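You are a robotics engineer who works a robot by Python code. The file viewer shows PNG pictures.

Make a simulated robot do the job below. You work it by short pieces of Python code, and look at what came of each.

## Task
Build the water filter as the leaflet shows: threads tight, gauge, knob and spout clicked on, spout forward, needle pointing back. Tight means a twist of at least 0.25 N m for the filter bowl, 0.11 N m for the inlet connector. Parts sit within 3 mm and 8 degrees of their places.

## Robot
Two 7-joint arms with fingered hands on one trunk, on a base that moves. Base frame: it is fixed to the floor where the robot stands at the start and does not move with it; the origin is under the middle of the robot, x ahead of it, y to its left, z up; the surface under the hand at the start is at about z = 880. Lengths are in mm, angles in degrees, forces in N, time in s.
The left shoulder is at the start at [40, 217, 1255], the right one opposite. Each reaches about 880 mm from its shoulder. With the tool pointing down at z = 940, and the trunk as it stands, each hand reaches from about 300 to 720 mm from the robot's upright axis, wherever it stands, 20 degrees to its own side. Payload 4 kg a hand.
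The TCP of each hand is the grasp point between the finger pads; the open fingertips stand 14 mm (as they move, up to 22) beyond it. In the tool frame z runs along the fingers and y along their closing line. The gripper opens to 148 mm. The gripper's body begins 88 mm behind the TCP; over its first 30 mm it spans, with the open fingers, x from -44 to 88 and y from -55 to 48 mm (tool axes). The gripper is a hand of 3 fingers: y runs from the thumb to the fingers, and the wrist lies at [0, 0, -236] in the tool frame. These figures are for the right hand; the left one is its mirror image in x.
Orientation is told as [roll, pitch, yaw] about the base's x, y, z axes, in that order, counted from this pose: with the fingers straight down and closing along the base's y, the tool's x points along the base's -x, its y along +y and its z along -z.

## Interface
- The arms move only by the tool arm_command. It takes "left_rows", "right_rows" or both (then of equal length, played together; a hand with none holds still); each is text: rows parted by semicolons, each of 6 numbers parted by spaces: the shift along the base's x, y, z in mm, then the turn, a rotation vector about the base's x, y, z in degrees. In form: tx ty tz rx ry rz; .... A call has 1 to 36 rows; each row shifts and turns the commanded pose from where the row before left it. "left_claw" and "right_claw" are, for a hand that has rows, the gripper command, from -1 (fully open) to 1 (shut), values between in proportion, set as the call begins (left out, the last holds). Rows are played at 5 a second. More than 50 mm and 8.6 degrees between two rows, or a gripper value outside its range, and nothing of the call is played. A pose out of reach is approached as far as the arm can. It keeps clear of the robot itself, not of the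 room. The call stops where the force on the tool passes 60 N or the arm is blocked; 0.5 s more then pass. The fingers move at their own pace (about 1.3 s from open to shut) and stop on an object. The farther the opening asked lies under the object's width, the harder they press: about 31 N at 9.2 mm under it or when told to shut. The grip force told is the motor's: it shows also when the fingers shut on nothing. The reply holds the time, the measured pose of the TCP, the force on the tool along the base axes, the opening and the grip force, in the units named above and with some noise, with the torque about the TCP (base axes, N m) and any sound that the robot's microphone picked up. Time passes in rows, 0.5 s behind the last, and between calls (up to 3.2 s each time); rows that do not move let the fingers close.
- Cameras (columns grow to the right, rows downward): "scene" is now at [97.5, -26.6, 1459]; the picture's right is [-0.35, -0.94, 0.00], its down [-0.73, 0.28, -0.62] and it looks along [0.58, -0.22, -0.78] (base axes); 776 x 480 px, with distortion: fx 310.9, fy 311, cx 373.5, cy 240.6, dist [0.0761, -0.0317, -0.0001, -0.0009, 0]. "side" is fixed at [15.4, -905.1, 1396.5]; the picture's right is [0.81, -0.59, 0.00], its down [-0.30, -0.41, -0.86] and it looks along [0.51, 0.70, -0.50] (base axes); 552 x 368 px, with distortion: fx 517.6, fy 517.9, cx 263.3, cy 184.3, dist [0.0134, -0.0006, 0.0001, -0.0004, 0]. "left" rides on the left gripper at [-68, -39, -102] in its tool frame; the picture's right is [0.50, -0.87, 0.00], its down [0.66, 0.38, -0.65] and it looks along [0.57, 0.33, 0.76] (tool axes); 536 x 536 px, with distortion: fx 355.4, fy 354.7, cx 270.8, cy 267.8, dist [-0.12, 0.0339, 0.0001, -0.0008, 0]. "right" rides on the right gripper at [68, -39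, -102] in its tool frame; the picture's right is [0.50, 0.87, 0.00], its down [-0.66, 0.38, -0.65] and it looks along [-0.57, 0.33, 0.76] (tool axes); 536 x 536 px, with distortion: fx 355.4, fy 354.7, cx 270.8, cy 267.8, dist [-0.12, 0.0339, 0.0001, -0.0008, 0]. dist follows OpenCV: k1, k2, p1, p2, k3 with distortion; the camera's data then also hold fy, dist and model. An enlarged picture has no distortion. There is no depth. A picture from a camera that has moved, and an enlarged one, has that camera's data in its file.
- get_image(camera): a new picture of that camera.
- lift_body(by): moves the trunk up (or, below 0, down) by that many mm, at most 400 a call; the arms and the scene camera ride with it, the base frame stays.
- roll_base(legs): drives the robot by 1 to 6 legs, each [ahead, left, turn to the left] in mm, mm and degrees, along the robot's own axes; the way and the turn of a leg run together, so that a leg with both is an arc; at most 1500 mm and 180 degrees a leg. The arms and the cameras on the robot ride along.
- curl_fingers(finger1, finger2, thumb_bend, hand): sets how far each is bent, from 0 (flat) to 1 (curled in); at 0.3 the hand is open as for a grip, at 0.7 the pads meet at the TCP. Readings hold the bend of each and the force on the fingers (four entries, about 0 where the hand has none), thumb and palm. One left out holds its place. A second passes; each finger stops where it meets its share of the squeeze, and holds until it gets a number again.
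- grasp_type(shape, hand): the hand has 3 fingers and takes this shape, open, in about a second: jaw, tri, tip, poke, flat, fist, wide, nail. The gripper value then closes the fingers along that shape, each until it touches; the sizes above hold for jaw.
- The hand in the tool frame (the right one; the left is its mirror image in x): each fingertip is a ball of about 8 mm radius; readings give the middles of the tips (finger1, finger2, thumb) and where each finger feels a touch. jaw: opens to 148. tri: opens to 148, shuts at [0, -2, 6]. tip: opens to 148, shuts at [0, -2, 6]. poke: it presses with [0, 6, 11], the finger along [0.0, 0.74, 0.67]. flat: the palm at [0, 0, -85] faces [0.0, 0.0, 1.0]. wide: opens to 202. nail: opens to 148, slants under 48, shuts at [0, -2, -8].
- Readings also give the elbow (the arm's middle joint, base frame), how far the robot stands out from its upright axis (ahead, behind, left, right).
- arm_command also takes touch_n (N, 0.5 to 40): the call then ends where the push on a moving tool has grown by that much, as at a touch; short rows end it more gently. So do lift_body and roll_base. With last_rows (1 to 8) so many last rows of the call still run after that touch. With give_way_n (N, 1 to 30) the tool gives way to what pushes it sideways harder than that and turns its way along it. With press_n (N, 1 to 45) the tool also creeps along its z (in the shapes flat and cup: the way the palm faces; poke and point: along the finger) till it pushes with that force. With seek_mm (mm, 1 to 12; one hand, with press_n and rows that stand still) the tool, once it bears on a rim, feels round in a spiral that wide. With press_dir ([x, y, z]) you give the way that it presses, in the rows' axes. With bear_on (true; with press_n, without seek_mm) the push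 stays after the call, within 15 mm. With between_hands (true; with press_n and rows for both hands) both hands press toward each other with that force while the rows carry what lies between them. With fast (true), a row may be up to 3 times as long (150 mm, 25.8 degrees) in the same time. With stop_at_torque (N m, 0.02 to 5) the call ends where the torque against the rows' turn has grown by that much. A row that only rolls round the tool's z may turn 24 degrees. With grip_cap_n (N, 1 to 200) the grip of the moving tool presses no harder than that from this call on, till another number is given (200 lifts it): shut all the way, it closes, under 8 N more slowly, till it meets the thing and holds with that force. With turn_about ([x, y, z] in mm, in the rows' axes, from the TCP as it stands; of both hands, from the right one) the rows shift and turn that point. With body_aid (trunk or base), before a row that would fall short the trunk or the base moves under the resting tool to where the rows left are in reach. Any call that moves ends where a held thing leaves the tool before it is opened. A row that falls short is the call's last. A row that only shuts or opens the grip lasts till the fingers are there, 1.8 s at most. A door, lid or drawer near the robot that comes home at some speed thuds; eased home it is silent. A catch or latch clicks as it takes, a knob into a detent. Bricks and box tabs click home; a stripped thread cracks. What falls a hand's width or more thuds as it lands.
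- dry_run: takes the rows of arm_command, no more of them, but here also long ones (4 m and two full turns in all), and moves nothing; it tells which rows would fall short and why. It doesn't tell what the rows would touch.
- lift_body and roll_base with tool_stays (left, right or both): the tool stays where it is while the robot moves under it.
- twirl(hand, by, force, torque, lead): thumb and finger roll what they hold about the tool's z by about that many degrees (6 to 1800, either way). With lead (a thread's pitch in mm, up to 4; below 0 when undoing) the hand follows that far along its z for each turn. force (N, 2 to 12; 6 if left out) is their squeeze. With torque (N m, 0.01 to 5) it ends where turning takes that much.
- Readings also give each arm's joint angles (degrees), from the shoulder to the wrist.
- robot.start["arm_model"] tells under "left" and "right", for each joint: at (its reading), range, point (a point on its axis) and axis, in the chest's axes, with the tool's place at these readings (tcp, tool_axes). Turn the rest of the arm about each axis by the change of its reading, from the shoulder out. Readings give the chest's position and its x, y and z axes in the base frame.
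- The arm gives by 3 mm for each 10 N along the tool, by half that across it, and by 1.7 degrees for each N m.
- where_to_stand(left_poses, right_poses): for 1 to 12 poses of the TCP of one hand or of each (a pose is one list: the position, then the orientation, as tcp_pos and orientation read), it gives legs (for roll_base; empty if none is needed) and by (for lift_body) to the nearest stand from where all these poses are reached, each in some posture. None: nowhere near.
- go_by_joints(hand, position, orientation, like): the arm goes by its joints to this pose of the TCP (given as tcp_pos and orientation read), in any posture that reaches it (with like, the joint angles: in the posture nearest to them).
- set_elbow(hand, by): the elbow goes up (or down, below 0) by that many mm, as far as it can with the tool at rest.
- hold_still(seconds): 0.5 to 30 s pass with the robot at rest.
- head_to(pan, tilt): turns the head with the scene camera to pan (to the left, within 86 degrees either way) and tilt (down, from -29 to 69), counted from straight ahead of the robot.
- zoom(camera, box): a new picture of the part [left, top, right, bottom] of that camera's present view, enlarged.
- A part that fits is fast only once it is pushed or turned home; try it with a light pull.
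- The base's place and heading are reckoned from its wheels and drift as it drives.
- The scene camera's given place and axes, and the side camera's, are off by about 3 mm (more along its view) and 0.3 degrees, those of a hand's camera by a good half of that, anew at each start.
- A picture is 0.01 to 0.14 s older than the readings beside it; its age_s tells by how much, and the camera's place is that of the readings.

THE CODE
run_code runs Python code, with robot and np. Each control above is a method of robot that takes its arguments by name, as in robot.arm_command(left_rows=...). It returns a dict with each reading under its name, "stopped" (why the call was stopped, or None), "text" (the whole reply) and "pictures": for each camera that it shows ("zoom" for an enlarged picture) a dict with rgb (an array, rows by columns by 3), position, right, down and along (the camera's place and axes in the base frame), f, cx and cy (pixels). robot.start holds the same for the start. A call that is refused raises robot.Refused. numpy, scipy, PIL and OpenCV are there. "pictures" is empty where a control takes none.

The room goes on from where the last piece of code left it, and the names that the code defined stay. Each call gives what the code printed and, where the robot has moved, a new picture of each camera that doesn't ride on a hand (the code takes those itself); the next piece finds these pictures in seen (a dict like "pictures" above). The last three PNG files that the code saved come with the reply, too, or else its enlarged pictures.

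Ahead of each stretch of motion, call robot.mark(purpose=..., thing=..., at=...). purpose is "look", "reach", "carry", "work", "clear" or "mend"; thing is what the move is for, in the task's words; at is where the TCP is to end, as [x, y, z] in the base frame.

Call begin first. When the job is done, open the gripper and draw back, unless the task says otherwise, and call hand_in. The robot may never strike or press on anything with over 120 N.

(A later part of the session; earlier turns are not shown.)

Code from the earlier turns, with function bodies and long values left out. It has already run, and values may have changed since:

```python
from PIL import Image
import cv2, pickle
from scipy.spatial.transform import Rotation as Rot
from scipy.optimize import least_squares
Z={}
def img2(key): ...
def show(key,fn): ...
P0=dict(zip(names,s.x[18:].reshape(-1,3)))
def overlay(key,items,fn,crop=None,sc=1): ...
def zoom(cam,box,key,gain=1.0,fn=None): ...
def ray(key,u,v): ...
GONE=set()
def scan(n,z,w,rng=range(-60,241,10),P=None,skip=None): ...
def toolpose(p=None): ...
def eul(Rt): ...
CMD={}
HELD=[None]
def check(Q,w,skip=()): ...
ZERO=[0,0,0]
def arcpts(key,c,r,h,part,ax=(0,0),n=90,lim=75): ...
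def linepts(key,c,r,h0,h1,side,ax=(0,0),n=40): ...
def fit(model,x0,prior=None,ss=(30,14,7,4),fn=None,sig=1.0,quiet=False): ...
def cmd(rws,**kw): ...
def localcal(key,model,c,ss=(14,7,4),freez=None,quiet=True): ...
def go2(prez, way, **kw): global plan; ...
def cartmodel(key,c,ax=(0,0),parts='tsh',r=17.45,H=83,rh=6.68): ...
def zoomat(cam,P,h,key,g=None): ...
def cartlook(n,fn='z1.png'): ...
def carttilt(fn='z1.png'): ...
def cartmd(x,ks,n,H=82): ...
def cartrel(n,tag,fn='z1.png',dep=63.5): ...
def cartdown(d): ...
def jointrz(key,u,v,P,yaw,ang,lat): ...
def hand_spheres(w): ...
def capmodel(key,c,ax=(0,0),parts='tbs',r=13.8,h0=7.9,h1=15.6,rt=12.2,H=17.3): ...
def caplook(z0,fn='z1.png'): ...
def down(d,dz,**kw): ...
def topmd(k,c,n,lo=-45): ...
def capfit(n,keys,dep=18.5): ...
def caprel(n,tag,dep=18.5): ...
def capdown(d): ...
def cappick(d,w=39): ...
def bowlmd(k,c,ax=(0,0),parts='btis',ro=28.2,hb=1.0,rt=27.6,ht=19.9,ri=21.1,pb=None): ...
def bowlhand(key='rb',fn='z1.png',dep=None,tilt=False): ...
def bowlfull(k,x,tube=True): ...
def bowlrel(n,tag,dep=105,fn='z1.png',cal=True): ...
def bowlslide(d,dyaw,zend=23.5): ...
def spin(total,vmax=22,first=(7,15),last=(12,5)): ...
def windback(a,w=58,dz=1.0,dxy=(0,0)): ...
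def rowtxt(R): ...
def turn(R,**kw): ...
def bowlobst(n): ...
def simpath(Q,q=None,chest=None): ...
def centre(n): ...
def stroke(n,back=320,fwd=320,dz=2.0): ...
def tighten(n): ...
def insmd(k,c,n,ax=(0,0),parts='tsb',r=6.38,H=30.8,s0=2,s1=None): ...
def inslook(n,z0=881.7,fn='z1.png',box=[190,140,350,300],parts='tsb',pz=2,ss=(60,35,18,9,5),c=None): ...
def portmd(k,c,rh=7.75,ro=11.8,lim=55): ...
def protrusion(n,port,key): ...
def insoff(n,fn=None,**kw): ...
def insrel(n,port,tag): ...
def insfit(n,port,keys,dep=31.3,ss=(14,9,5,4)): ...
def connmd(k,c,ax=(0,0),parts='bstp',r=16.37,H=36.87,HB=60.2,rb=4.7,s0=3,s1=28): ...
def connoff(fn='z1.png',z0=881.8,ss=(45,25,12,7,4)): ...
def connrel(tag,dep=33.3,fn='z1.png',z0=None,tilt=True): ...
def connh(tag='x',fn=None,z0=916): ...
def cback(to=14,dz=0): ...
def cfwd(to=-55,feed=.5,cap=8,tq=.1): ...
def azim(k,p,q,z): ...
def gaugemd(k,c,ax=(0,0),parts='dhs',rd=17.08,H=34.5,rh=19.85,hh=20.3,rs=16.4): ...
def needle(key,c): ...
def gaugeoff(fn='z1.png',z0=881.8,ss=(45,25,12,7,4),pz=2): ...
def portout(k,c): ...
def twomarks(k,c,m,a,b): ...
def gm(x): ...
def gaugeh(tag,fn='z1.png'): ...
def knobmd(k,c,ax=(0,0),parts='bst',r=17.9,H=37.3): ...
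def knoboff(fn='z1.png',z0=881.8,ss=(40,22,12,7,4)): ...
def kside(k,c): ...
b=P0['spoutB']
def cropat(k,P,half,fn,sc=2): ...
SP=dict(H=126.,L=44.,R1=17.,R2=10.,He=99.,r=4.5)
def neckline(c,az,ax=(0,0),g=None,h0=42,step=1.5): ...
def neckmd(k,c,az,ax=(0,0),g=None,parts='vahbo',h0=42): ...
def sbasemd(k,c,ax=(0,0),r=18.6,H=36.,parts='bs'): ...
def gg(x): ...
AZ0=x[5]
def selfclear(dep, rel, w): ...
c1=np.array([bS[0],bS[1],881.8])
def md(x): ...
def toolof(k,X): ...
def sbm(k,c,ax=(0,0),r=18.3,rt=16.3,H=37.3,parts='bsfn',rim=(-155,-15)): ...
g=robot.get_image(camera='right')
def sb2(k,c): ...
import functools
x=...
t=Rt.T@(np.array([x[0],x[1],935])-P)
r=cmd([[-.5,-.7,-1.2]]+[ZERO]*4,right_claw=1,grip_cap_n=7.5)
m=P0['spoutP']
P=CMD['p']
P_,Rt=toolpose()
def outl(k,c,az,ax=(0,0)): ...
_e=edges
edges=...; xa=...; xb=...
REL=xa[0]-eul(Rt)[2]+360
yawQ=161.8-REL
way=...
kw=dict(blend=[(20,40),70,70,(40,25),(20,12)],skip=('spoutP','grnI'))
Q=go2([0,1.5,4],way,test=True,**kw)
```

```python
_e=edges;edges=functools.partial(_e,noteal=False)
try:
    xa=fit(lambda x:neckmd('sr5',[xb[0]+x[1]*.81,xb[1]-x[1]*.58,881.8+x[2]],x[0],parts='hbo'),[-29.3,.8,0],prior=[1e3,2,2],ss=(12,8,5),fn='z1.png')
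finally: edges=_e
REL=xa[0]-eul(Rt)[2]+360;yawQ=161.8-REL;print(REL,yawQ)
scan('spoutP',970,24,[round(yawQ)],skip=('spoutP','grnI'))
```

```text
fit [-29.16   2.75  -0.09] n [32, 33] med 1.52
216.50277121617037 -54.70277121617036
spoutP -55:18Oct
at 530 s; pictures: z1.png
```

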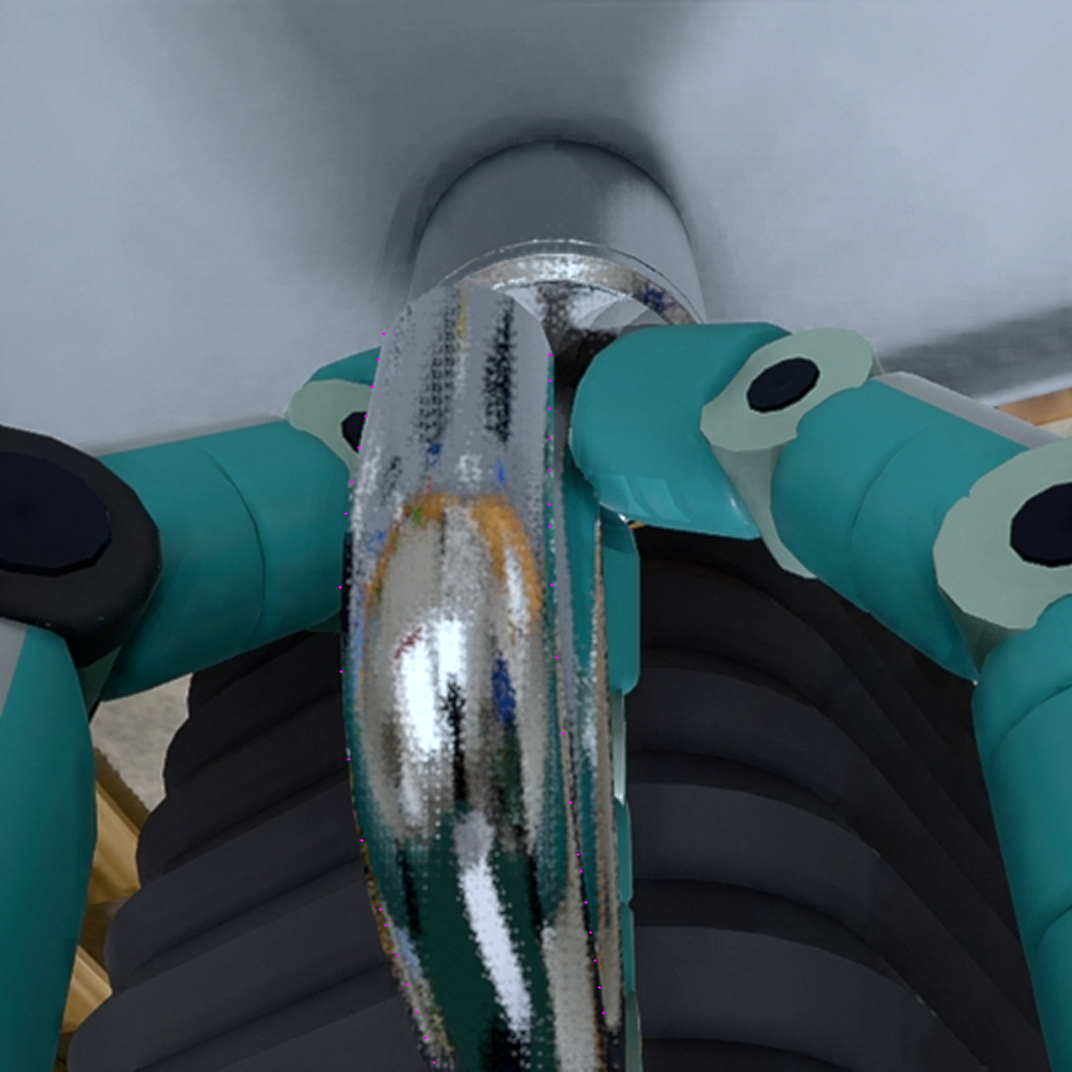

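```python
way=[[P[0],P[1],985,112],[400,-150,1040],[325,-330,1040],[288,-490,1030,yawQ+3],[m[0],m[1],1022,yawQ],[m[0],m[1],1005,yawQ]]
robot.mark(purpose='carry',thing='spout',at=[float(m[0]),float(m[1]),970])
r=go2([0,1.5,4],way,grip_cap_n=18,right_claw=1,**kw)
zoom('right',[118,20,418,320],'sr6',1.0)
zoomat('side',m+[-10,0,55],100,'ss7')
zoomat('scene',m+[-10,0,50],60,'sc7')
zoomat('side',m+[0,0,18],45,'ss8')
zoomat('scene',m+[0,0,18],36,'sc8')
show('sr6','z1.png');show('ss7','z2.png');show('sc7','z3.png')
```

```text
rows 30 clear (8.8, 'held-rim', array([467.,  29., 950., 114.])) every row is in reach
stop: None | clock=536.8 tcp_pos=[310.5, -551.5, 1005.3] force=[-0.3, 0.3, -0.5] torque=[0.01, 0.03, 0.01] gripper_width=4.6 grip_force=17.9 joint angles=[56.4, 103.8, -71.4, 63.3, -106.9, 97.1, 75.6] finger forces=[18.5, 15.8, 0.0, 0.0, 16.5, 0.1]
   extra: {'right_touch': [[4.4, 3.6, 5.2], [-3.5, 3.3, 5.0], [1.1, -3.7, 5.3]]}
   est [ 310.86 -550.41 1005.17] aim [ 312.37 -548.94 1005.    -54.7 ] [ -0.69  -0.14 -54.72]
at 537 s; pictures: scene, side, z1.png, z2.png, z3.png
```

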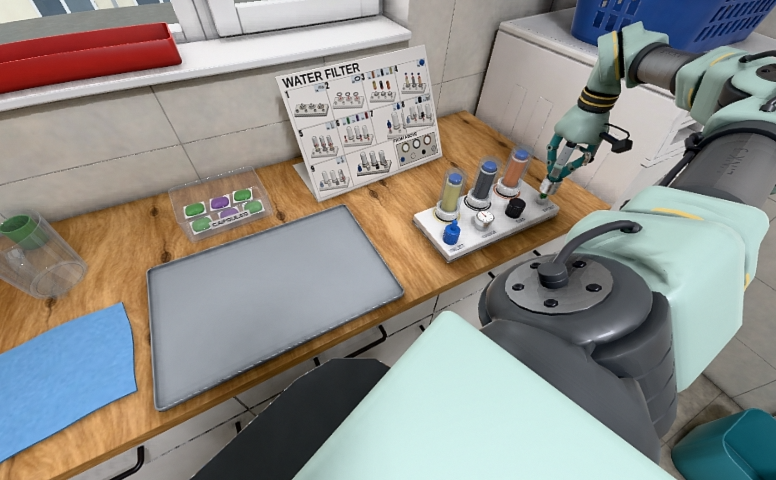

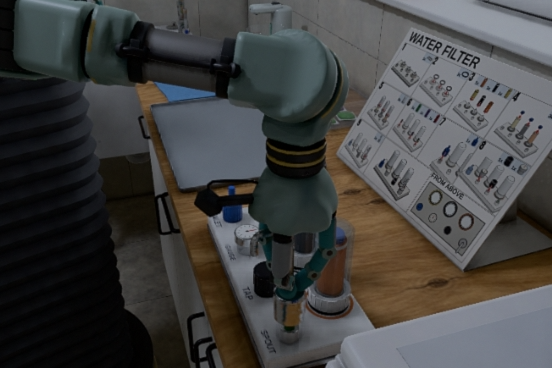

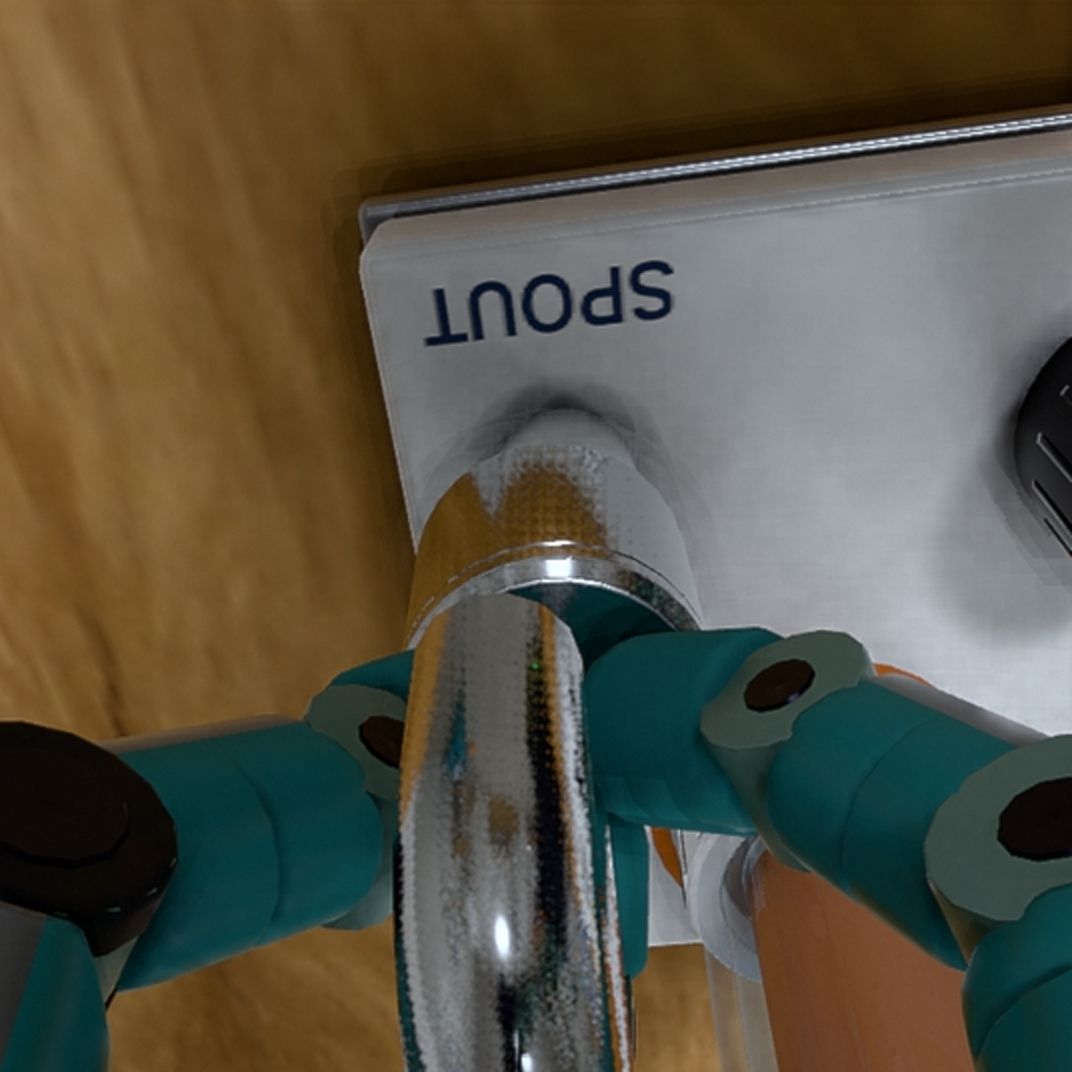

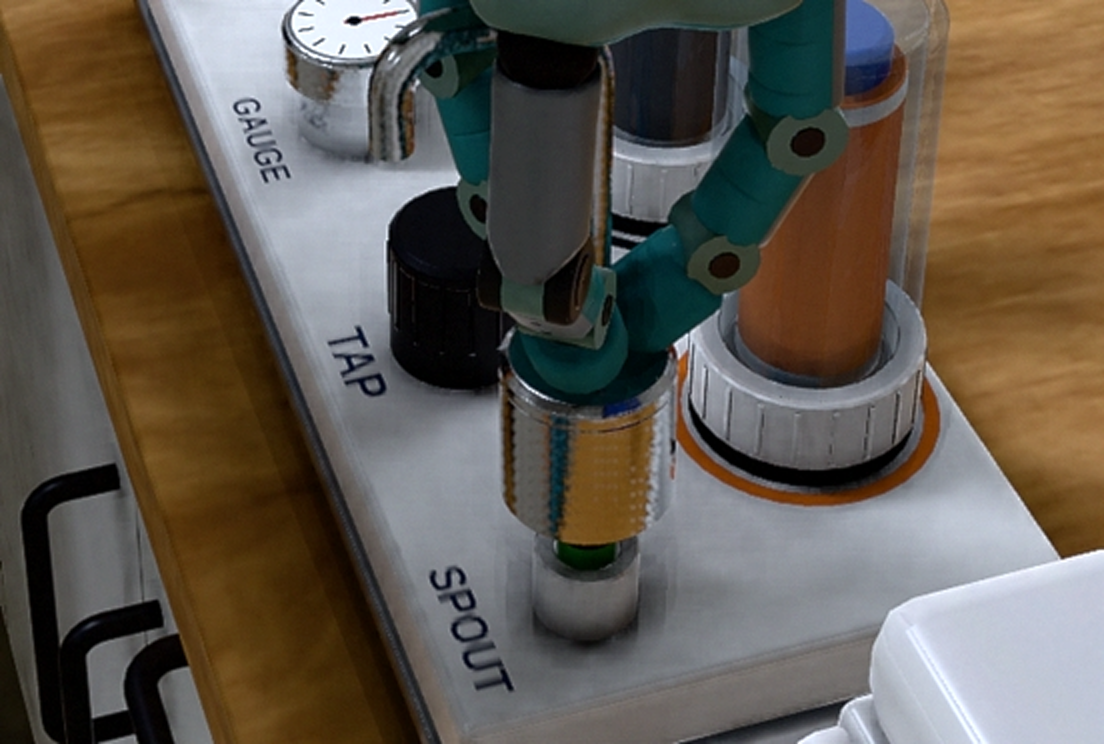

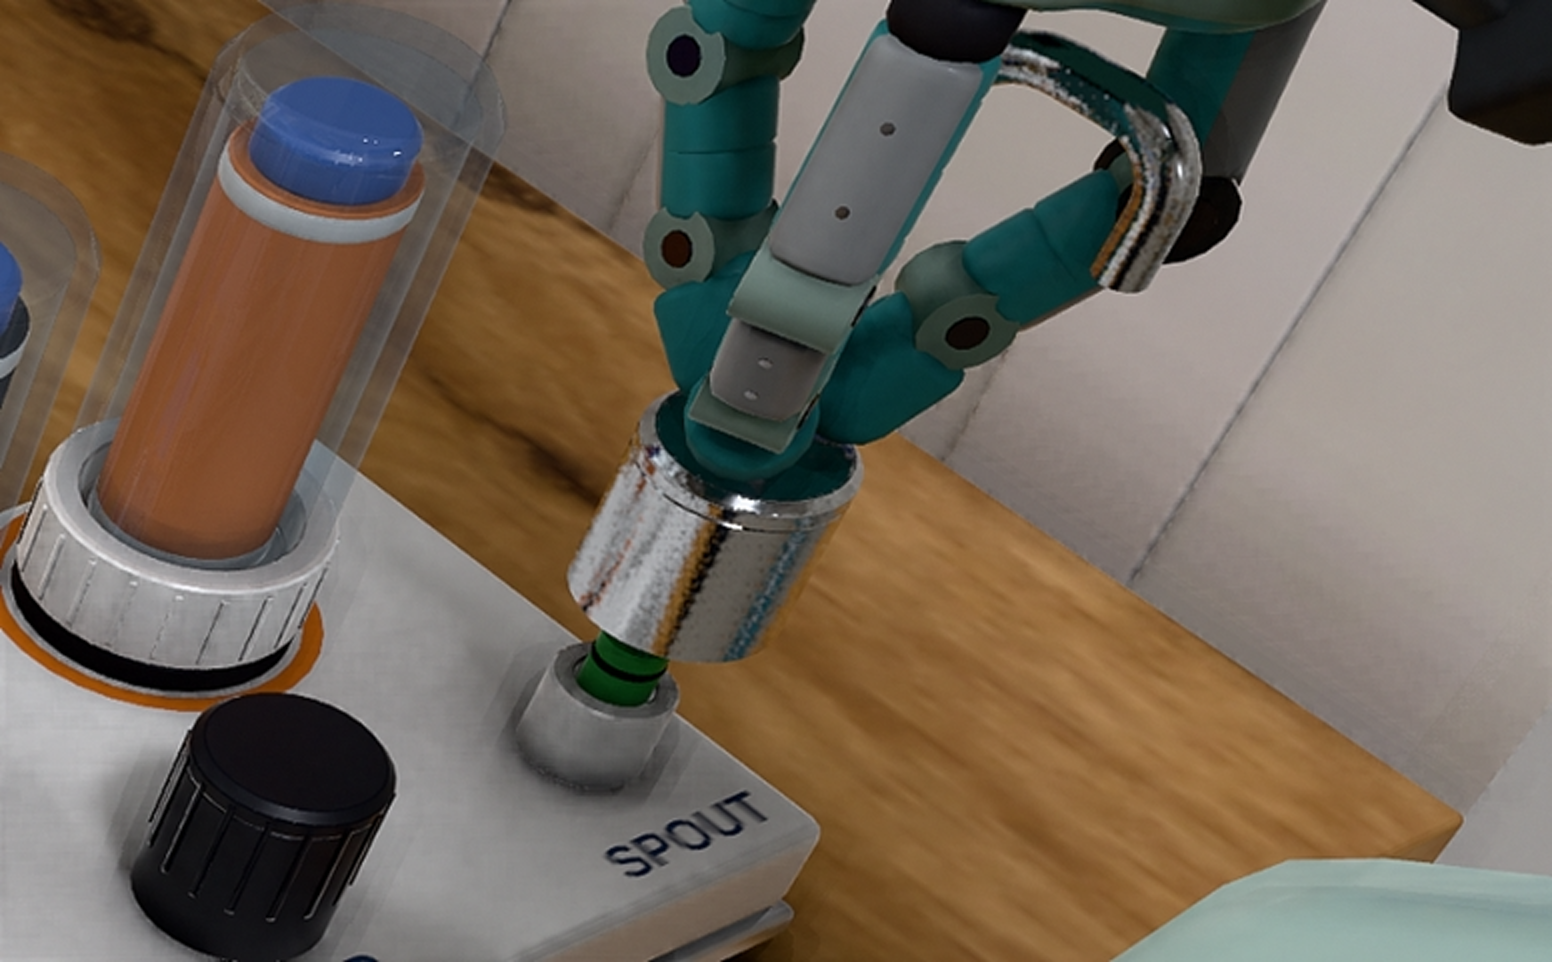

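```python
zoom('right',[188,90,348,250],'sr7',1.0)
zoom('right',[118,150,418,450],'sr8',1.0)
def portfull(k,c):
    return portout(k,c)+[(k,arcpts(k,c,7.75,0,'near',n=30,lim=55),None)]
d1=localcal('ss8',portout,m,quiet=False);d2=localcal('sc8',portout,m,quiet=False);print(d1,d2)
for k,k0 in (('ss7','ss8'),('sc7','sc8')): Z[k]['shot']='L'+k;Z[k]['loc']=Z[k0]['loc']
c2=np.array([m[0]-1,m[1]-2,947.])
def sfull(k,c,ax):
    return [(k,arcpts(k,c,18.8,.2,'near',ax,n=50,lim=80),None)]+[(k,linepts(k,c,18.8,3,30,s,ax,n=24),None) for s in (1,-1)]
xs=fit(lambda x:sfull('ss8',x[:3],x[3:5])+sfull('sc8',x[:3],x[3:5]),np.r_[c2,0,0],prior=[1e3,1e3,1e3,5,5],ss=(16,10,6,4))
print(xs[:3]-m,xs[3:])
for i,k in enumerate(['ss8','sc8']):
    overlay(k,[g[0] for _,g,_ in sfull(k,xs[:3],xs[3:5])+portfull(k,m)],'z%d.png'%(i+1))
overlay('sr7',[g[0] for _,g,_ in sfull('sr7',xs[:3],xs[3:5])+portout('sr7',m)[:1]],'z3.png')
```

```text
fit [ 312.48 -549.34] n [40, 16, 15] med 0.77
fit [ 311.1  -546.18] n [40, 16, 16] med 0.72
[ 0.11 -0.4   0.  ] [-1.27  2.76  0.  ]
fit [ 310.6  -551.94  949.41   -3.38    0.37] n [31, 12, 24, 46, 17, 21] med 1.08
[-1.77 -3.   20.88] [-3.38  0.37]
at 537 s; pictures: z1.png, z2.png, z3.png
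```

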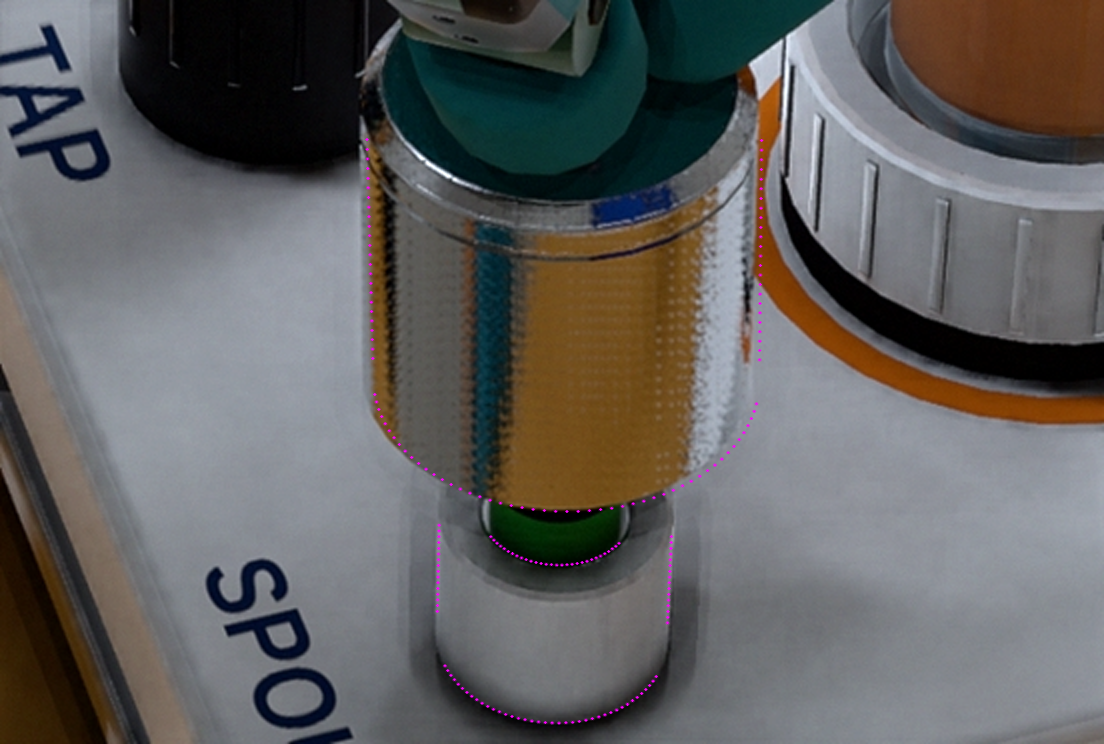

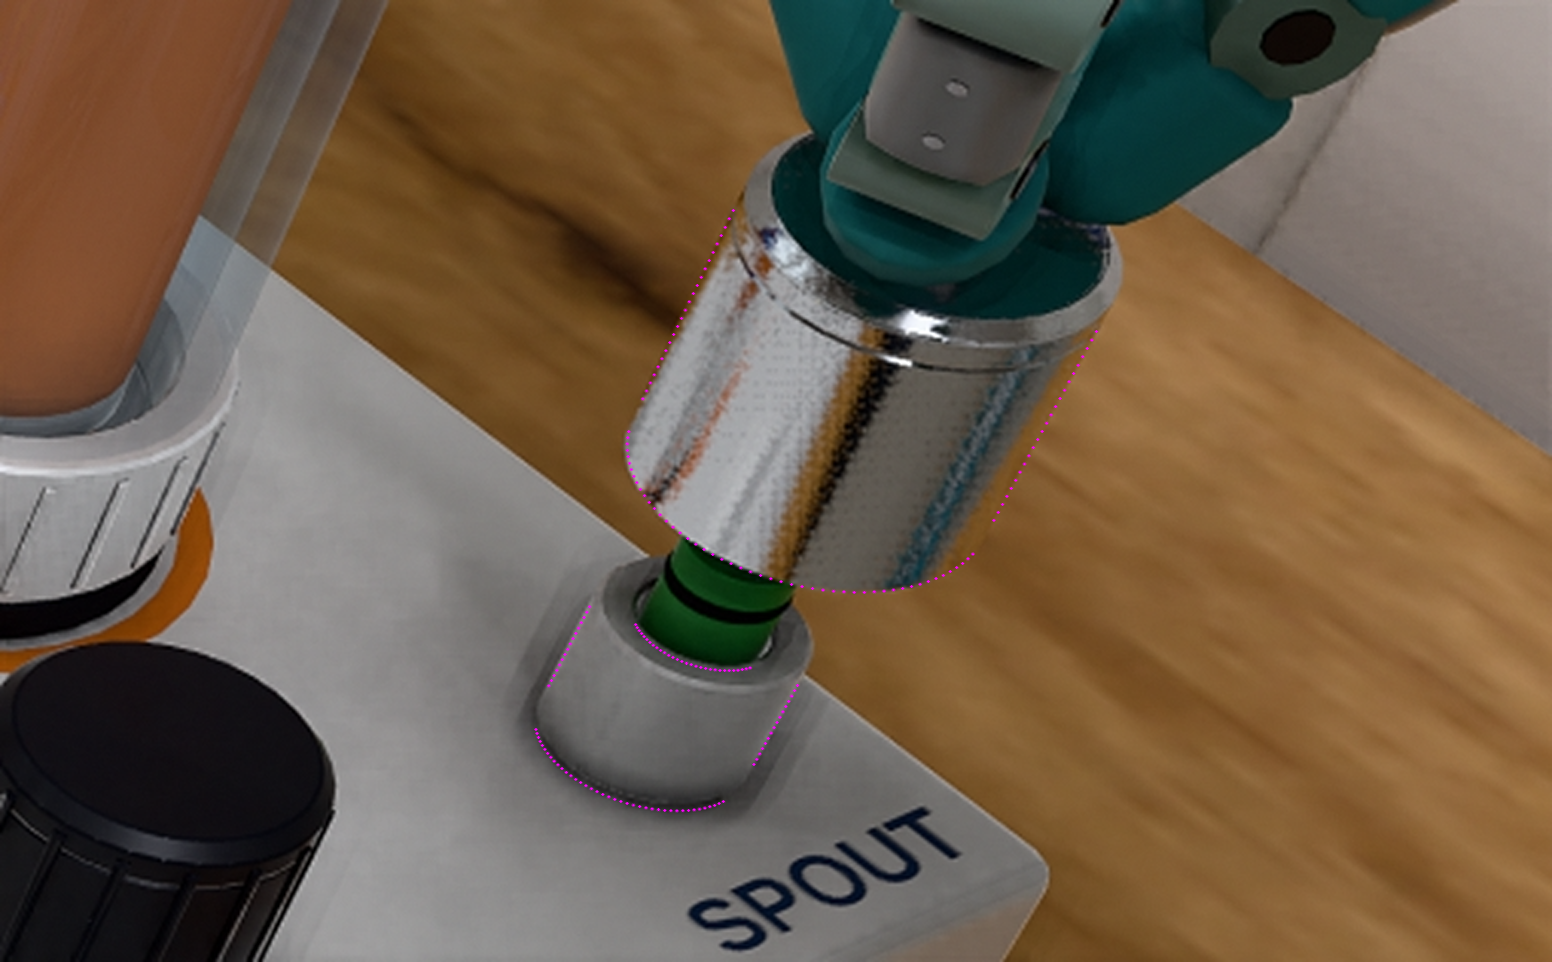

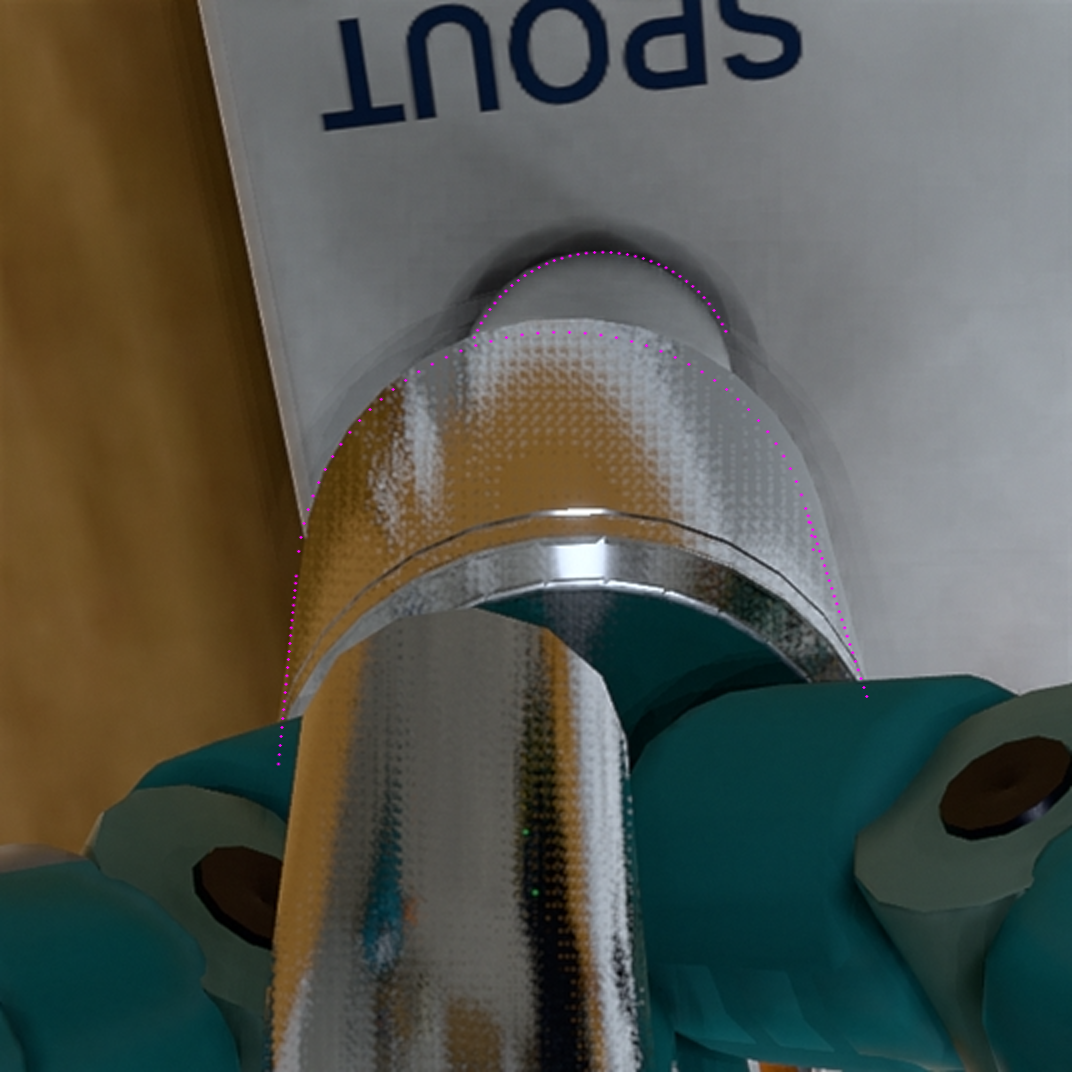

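```python
dh=localcal('sr7',lambda k,c:[(k,arcpts(k,c,11.7,-17.7,'near',n=40,lim=65),-1)],m,ss=(8,5,4),freez=False,quiet=False);print(dh)
for k in ('sr6','sr8'): Z[k]['shot']='L'+k;Z[k]['loc']=Z['sr7']['loc']
def crop(k,box,fn,sc=3,g=1.0):
    im=img2(k)[box[1]:box[3],box[0]:box[2]];im=np.clip(im*g,0,255).astype(np.uint8);im=cv2.resize(im,None,fx=sc,fy=sc,interpolation=cv2.INTER_CUBIC);Image.fromarray(im).save(fn)
crop('ss8',(330,100,790,540),'z1.png',2.5,1.3)
x0=np.r_[m[0]-1.7,m[1]-2.3,948.5,-1,0,159.5]
overlay('sc7',[g[0] for _,g,_ in neckmd('sc7',x0[:3],x0[5],x0[3:5],parts='ahbo')],'z2.png',crop=(900,0,1350,350),sc=2)
overlay('sr8',[g[0] for _,g,_ in neckmd('sr8',x0[:3],x0[5],x0[3:5])],'z3.png')
```

```text
fit [ 312.17 -549.42] n [40] med 0.31
[-0.2  -0.48  0.  ]
at 537 s; pictures: z1.png, z2.png, z3.png
```

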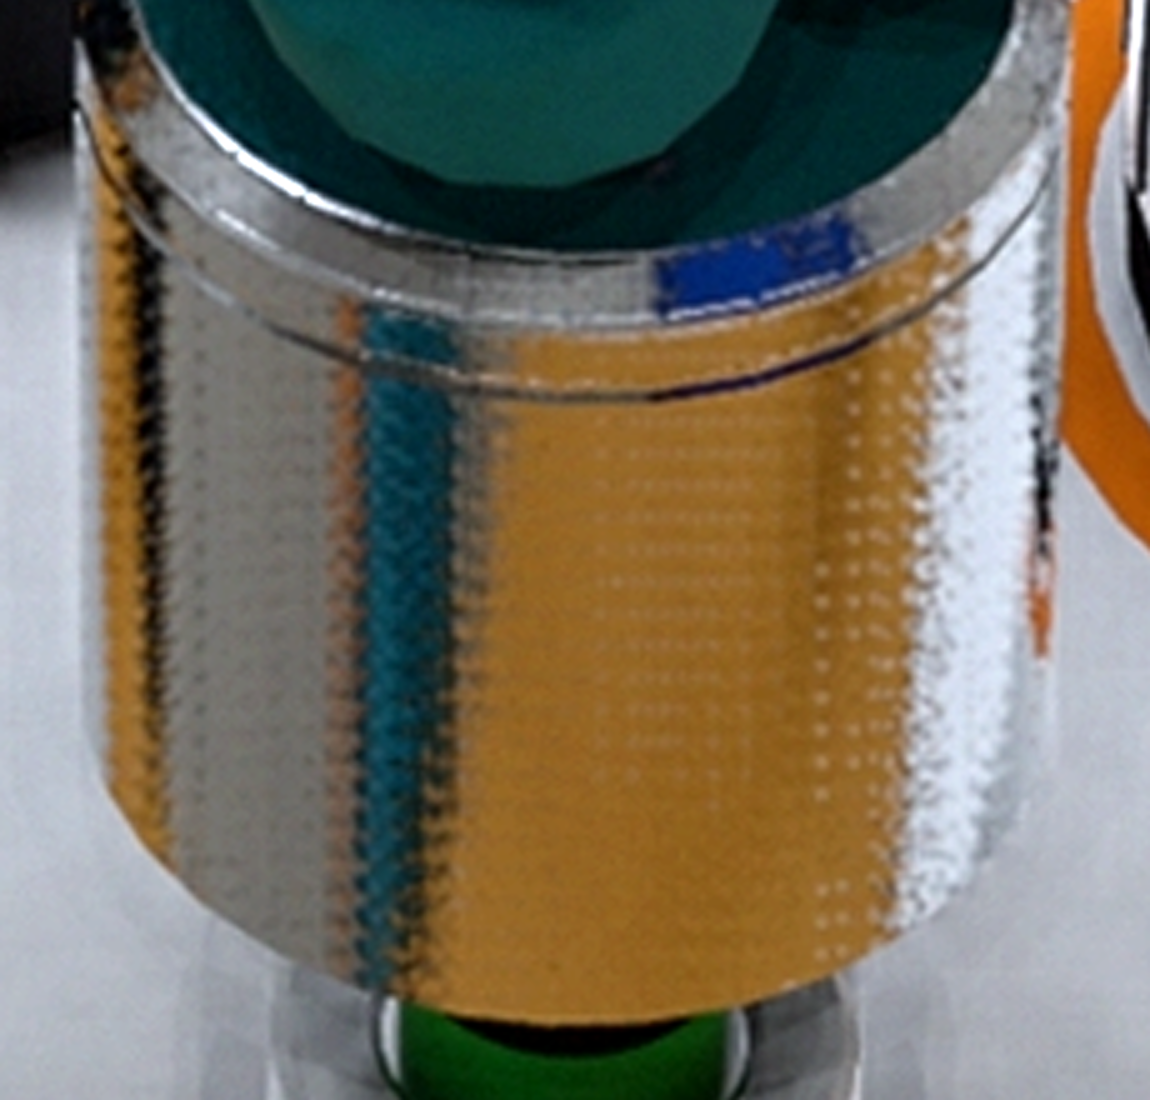

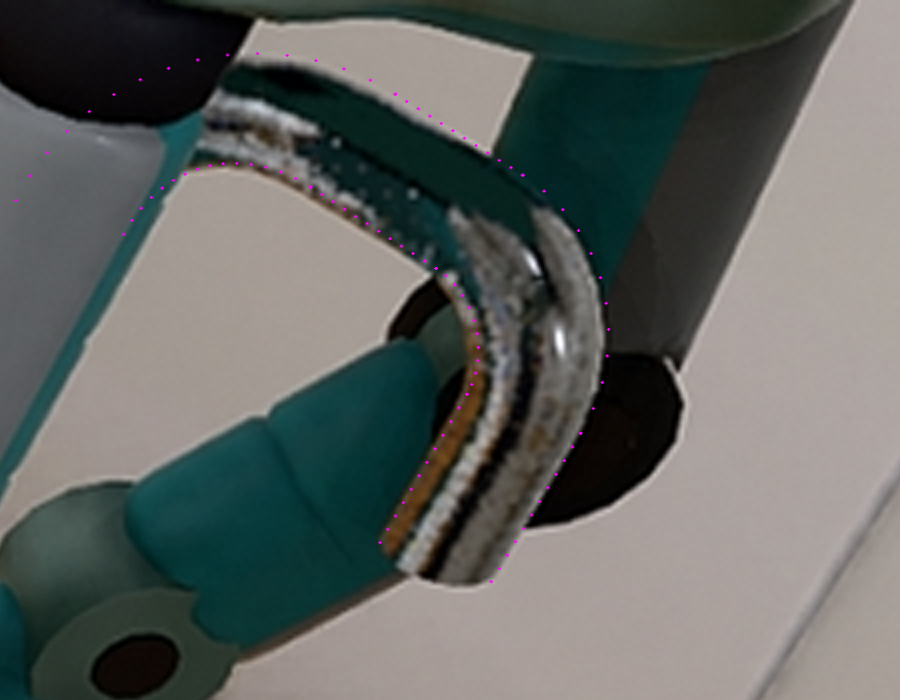

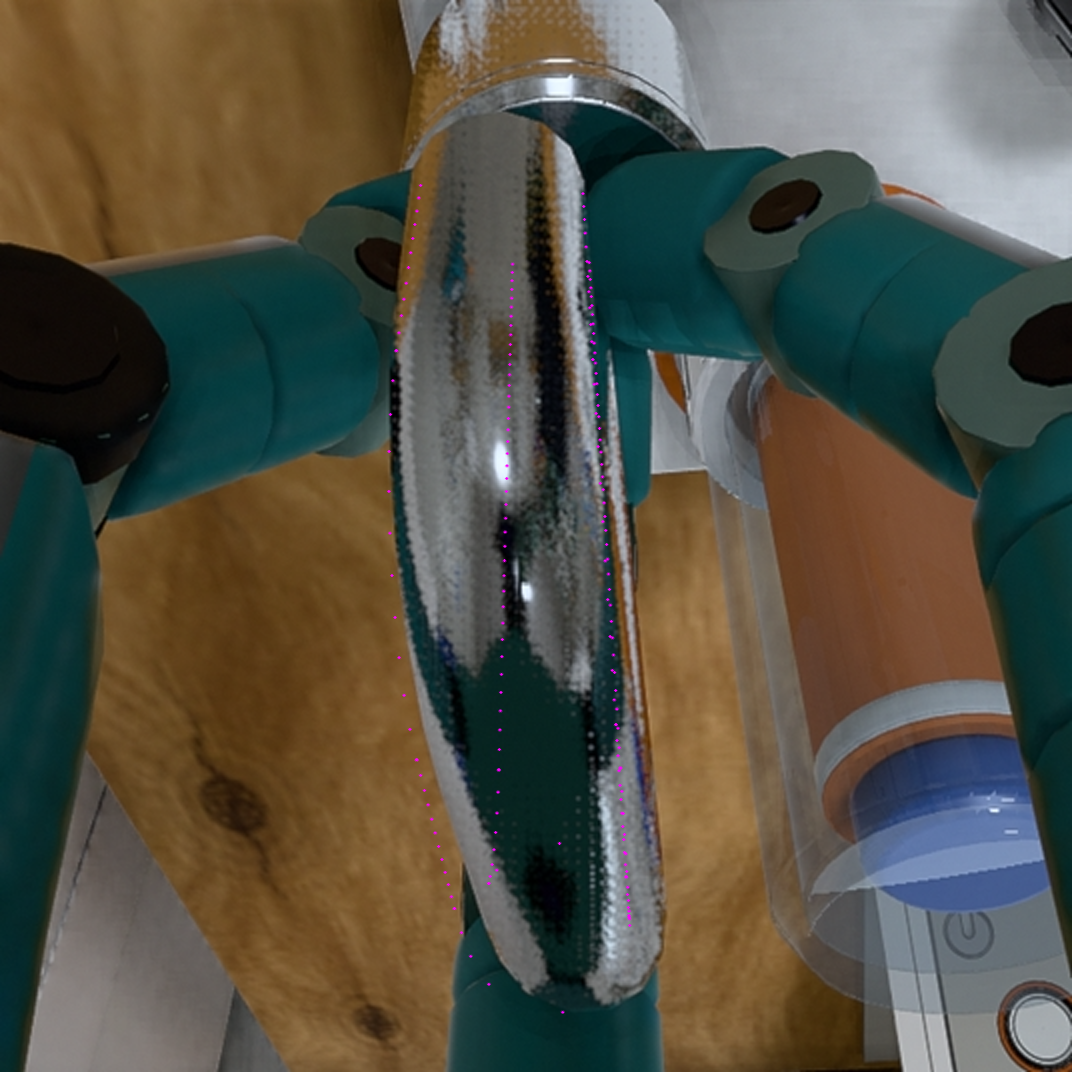

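```python
def raydist(k,uv,Pts):
    o,d=ray(k,*uv);w=Pts-o;q=w-np.outer(w@d,d)
    # distance to polyline
    a=q[:-1];e=q[1:]-a;t=np.clip(-np.sum(a*e,1)/(np.sum(e*e,1)+1e-9),0,1);return np.linalg.norm(a+e*t[:,None],axis=1).min()
def rimres(k,uv,c,ax,h,r):
    R=Rot.from_rotvec(np.radians([ax[0],ax[1],0])).as_matrix();o,d=ray(k,*uv);n=R[:,2];cc=np.array(c)+n*h
    X=o+d*((cc-o)@n)/(d@n);return np.linalg.norm(X-cc)-r
SIL={'ss8':[(359.6,160),(364.4,388),(757.2,140),(754.8,260),(750.8,396)],'sc8':[(745,195),(630,425),(1108,305),(985,540)],'sr7':[(303,540),(283,705),(858,660)]}
BOT={'ss8':[(400,452),(480,495),(560,510),(640,501),(690,474)],'sc8':[(650,505),(700,552),(780,584),(860,592),(930,580)],'sr7':[(572,319),(420,370),(725,368),(330,465),(805,485)]}
TOP={'sr7':[(590,590),(720,617),(800,667)],'ss8':[(560,199),(460,183),(660,187),(395,125),(725,125)],'sc8':[(930,317),(830,278),(1040,307),(772,195),(1110,245)]}
NK={'sr8':[(415,180),(398,340),(391,450),(398,560),(420,700),(465,860),(510,965),(583,195),(596,340),(633,520),(648,720),(664,920)],
    'sc7':[(1050,33),(1110,57.5),(1145,76.5),(1202.5,165),(1172.5,247.5),(1020,83),(1090,118.5),(1135,175),(1105,243.5)],
    'ss7':[(370,150),(411,150),(383,50),(611,200),(613,80)]}
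def sres(x,det=False):
    c=x[:3];ax=x[3:5];az=x[5];r,rt,H=x[6:9];R=Rot.from_rotvec(np.radians([ax[0],ax[1],0])).as_matrix()
    A=np.array([c-R[:,2]*40,c+R[:,2]*80]);N=neckline(c,az,ax)[0];out={}
    for k,L in SIL.items(): out['s'+k]=[raydist(k,p,A)-r for p in L]
    for k,L in BOT.items(): out['b'+k]=[rimres(k,p,c,ax,0,r) for p in L]
    for k,L in TOP.items(): out['t'+k]=[rimres(k,p,c,ax,H,rt) for p in L]
    for k,L in NK.items(): out['n'+k]=[raydist(k,p,N)-SP['r'] for p in L]
    return out if det else np.concatenate(list(out.values()))
so=least_squares(sres,np.r_[x0,19.1,16.8,37],loss='soft_l1',f_scale=.3);xS=so.x
print('offset',xS[:3]-m,'tilt',xS[3:5],'az',xS[5],xS[6:]);print({k:np.round(v,1).tolist() for k,v in sres(xS,True).items()})
print(CMD['p']-m)
```

```text
offset [-1.95 -1.98 20.74] tilt [-2.06  0.37] az 162.50988185048323 [18.71 16.96 36.65]
{'sss8': [0.4, 0.2, 0.1, 0.2, 0.2], 'ssc8': [-0.2, 0.0, -0.2, 0.3], 'ssr7': [0.1, -0.1, 0.3], 'bss8': [0.2, -0.3, -0.0, 0.3, -0.2], 'bsc8': [-0.5, 0.0, -0.3, -0.7, -0.6], 'bsr7': [0.3, -0.3, 0.5, -0.2, 0.1], 'tsr7': [-0.1, 0.1, 0.5], 'tss8': [-0.1, 0.6, 0.6, 0.0, -0.3], 'tsc8': [-0.2, 0.1, -1.7, -0.3, -0.0], 'nsr8': [0.2, 0.1, 0.2, 0.1, 0.1, 0.1, -0.2, 0.1, -1.1, 0.6, 0.0, -0.2], 'nsc7': [-0.5, -0.2, 0.0, -0.4, -0.0, 0.1, 0.3, 0.8, 0.3], 'nss7': [0.1, -0.5, -1.0, -0.1, 0.0]}
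[-1.51 -1.47 76.63]
at 537 s; pictures: none, as the robot has not moved
```

```python
robot.mark(purpose='carry',thing='spout',at=[float(m[0]),float(m[1]),989])
R=[[.7,0,-3,.9,-.15,-.3],[.7,0,-5.5,.9,-.15,-.3],[.2,0,-5,.2,-.05,-.1],[0,0,-2.5]]
r=cmd(R)
zoom('right',[188,90,348,250],'sr9',1.0)
zoom('right',[118,150,418,450],'sr10',1.0)
zoomat('side',m+[0,0,12],45,'ss9')
zoomat('scene',m+[0,0,12],36,'sc9')
d1=localcal('ss9',portout,m,quiet=False);d2=localcal('sc9',portout,m,quiet=False)
dh=localcal('sr9',lambda k,c:[(k,arcpts(k,c,11.7,-17.7,'near',n=40,lim=45),-1)],m,ss=(14,8,5,4),freez=False,quiet=False);print(d1,d2,dh)
c3=m+[0,0,4.7]
def smod(k,c,ax=(0,0)): return [arcpts(k,c,18.8,0,'near',ax,n=40,lim=85)[0],arcpts(k,c,16.96,36.65,'near',ax,n=40,lim=85)[0]]+[linepts(k,c,18.9,0,32,s,ax,n=12)[0] for s in (1,-1)]+[g[0][::2] for _,g,_ in portout(k,m)[:1]]
for i,k in enumerate(['ss9','sc9','sr9']): overlay(k,smod(k,c3),'z%d.png'%(i+1))
```

```text
stop: None | clock=538.0 tcp_pos=[315.3, -551.6, 989.2] force=[-0.4, -0.1, -0.5] torque=[0.01, 0.04, 0.01] gripper_width=4.9 grip_force=18.0 joint angles=[56.3, 101.6, -73.3, 59.2, -104.0, 96.7, 73.5] finger forces=[18.2, 15.8, 0.0, 0.0, 16.3, 0.1]
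   extra: {'right_touch': [[5.2, 4.8, 5.8], [-2.8, 4.0, 6.1], [0.6, -3.7, 5.2]]}
   at [ 314.83 -551.67  989.11] [  0.74   1.55 -55.12]
fit [ 312.48 -549.3 ] n [40, 12, 10] med 0.42
fit [ 311.31 -547.29] n [36, 16, 11] med 0.96
fit [ 312.72 -549.99] n [40] med 0.35
[ 0.11 -0.36  0.  ] [-1.06  1.65  0.  ] [ 0.35 -1.05  0.  ]
at 538 s; pictures: scene, side, z1.png, z2.png, z3.png
```

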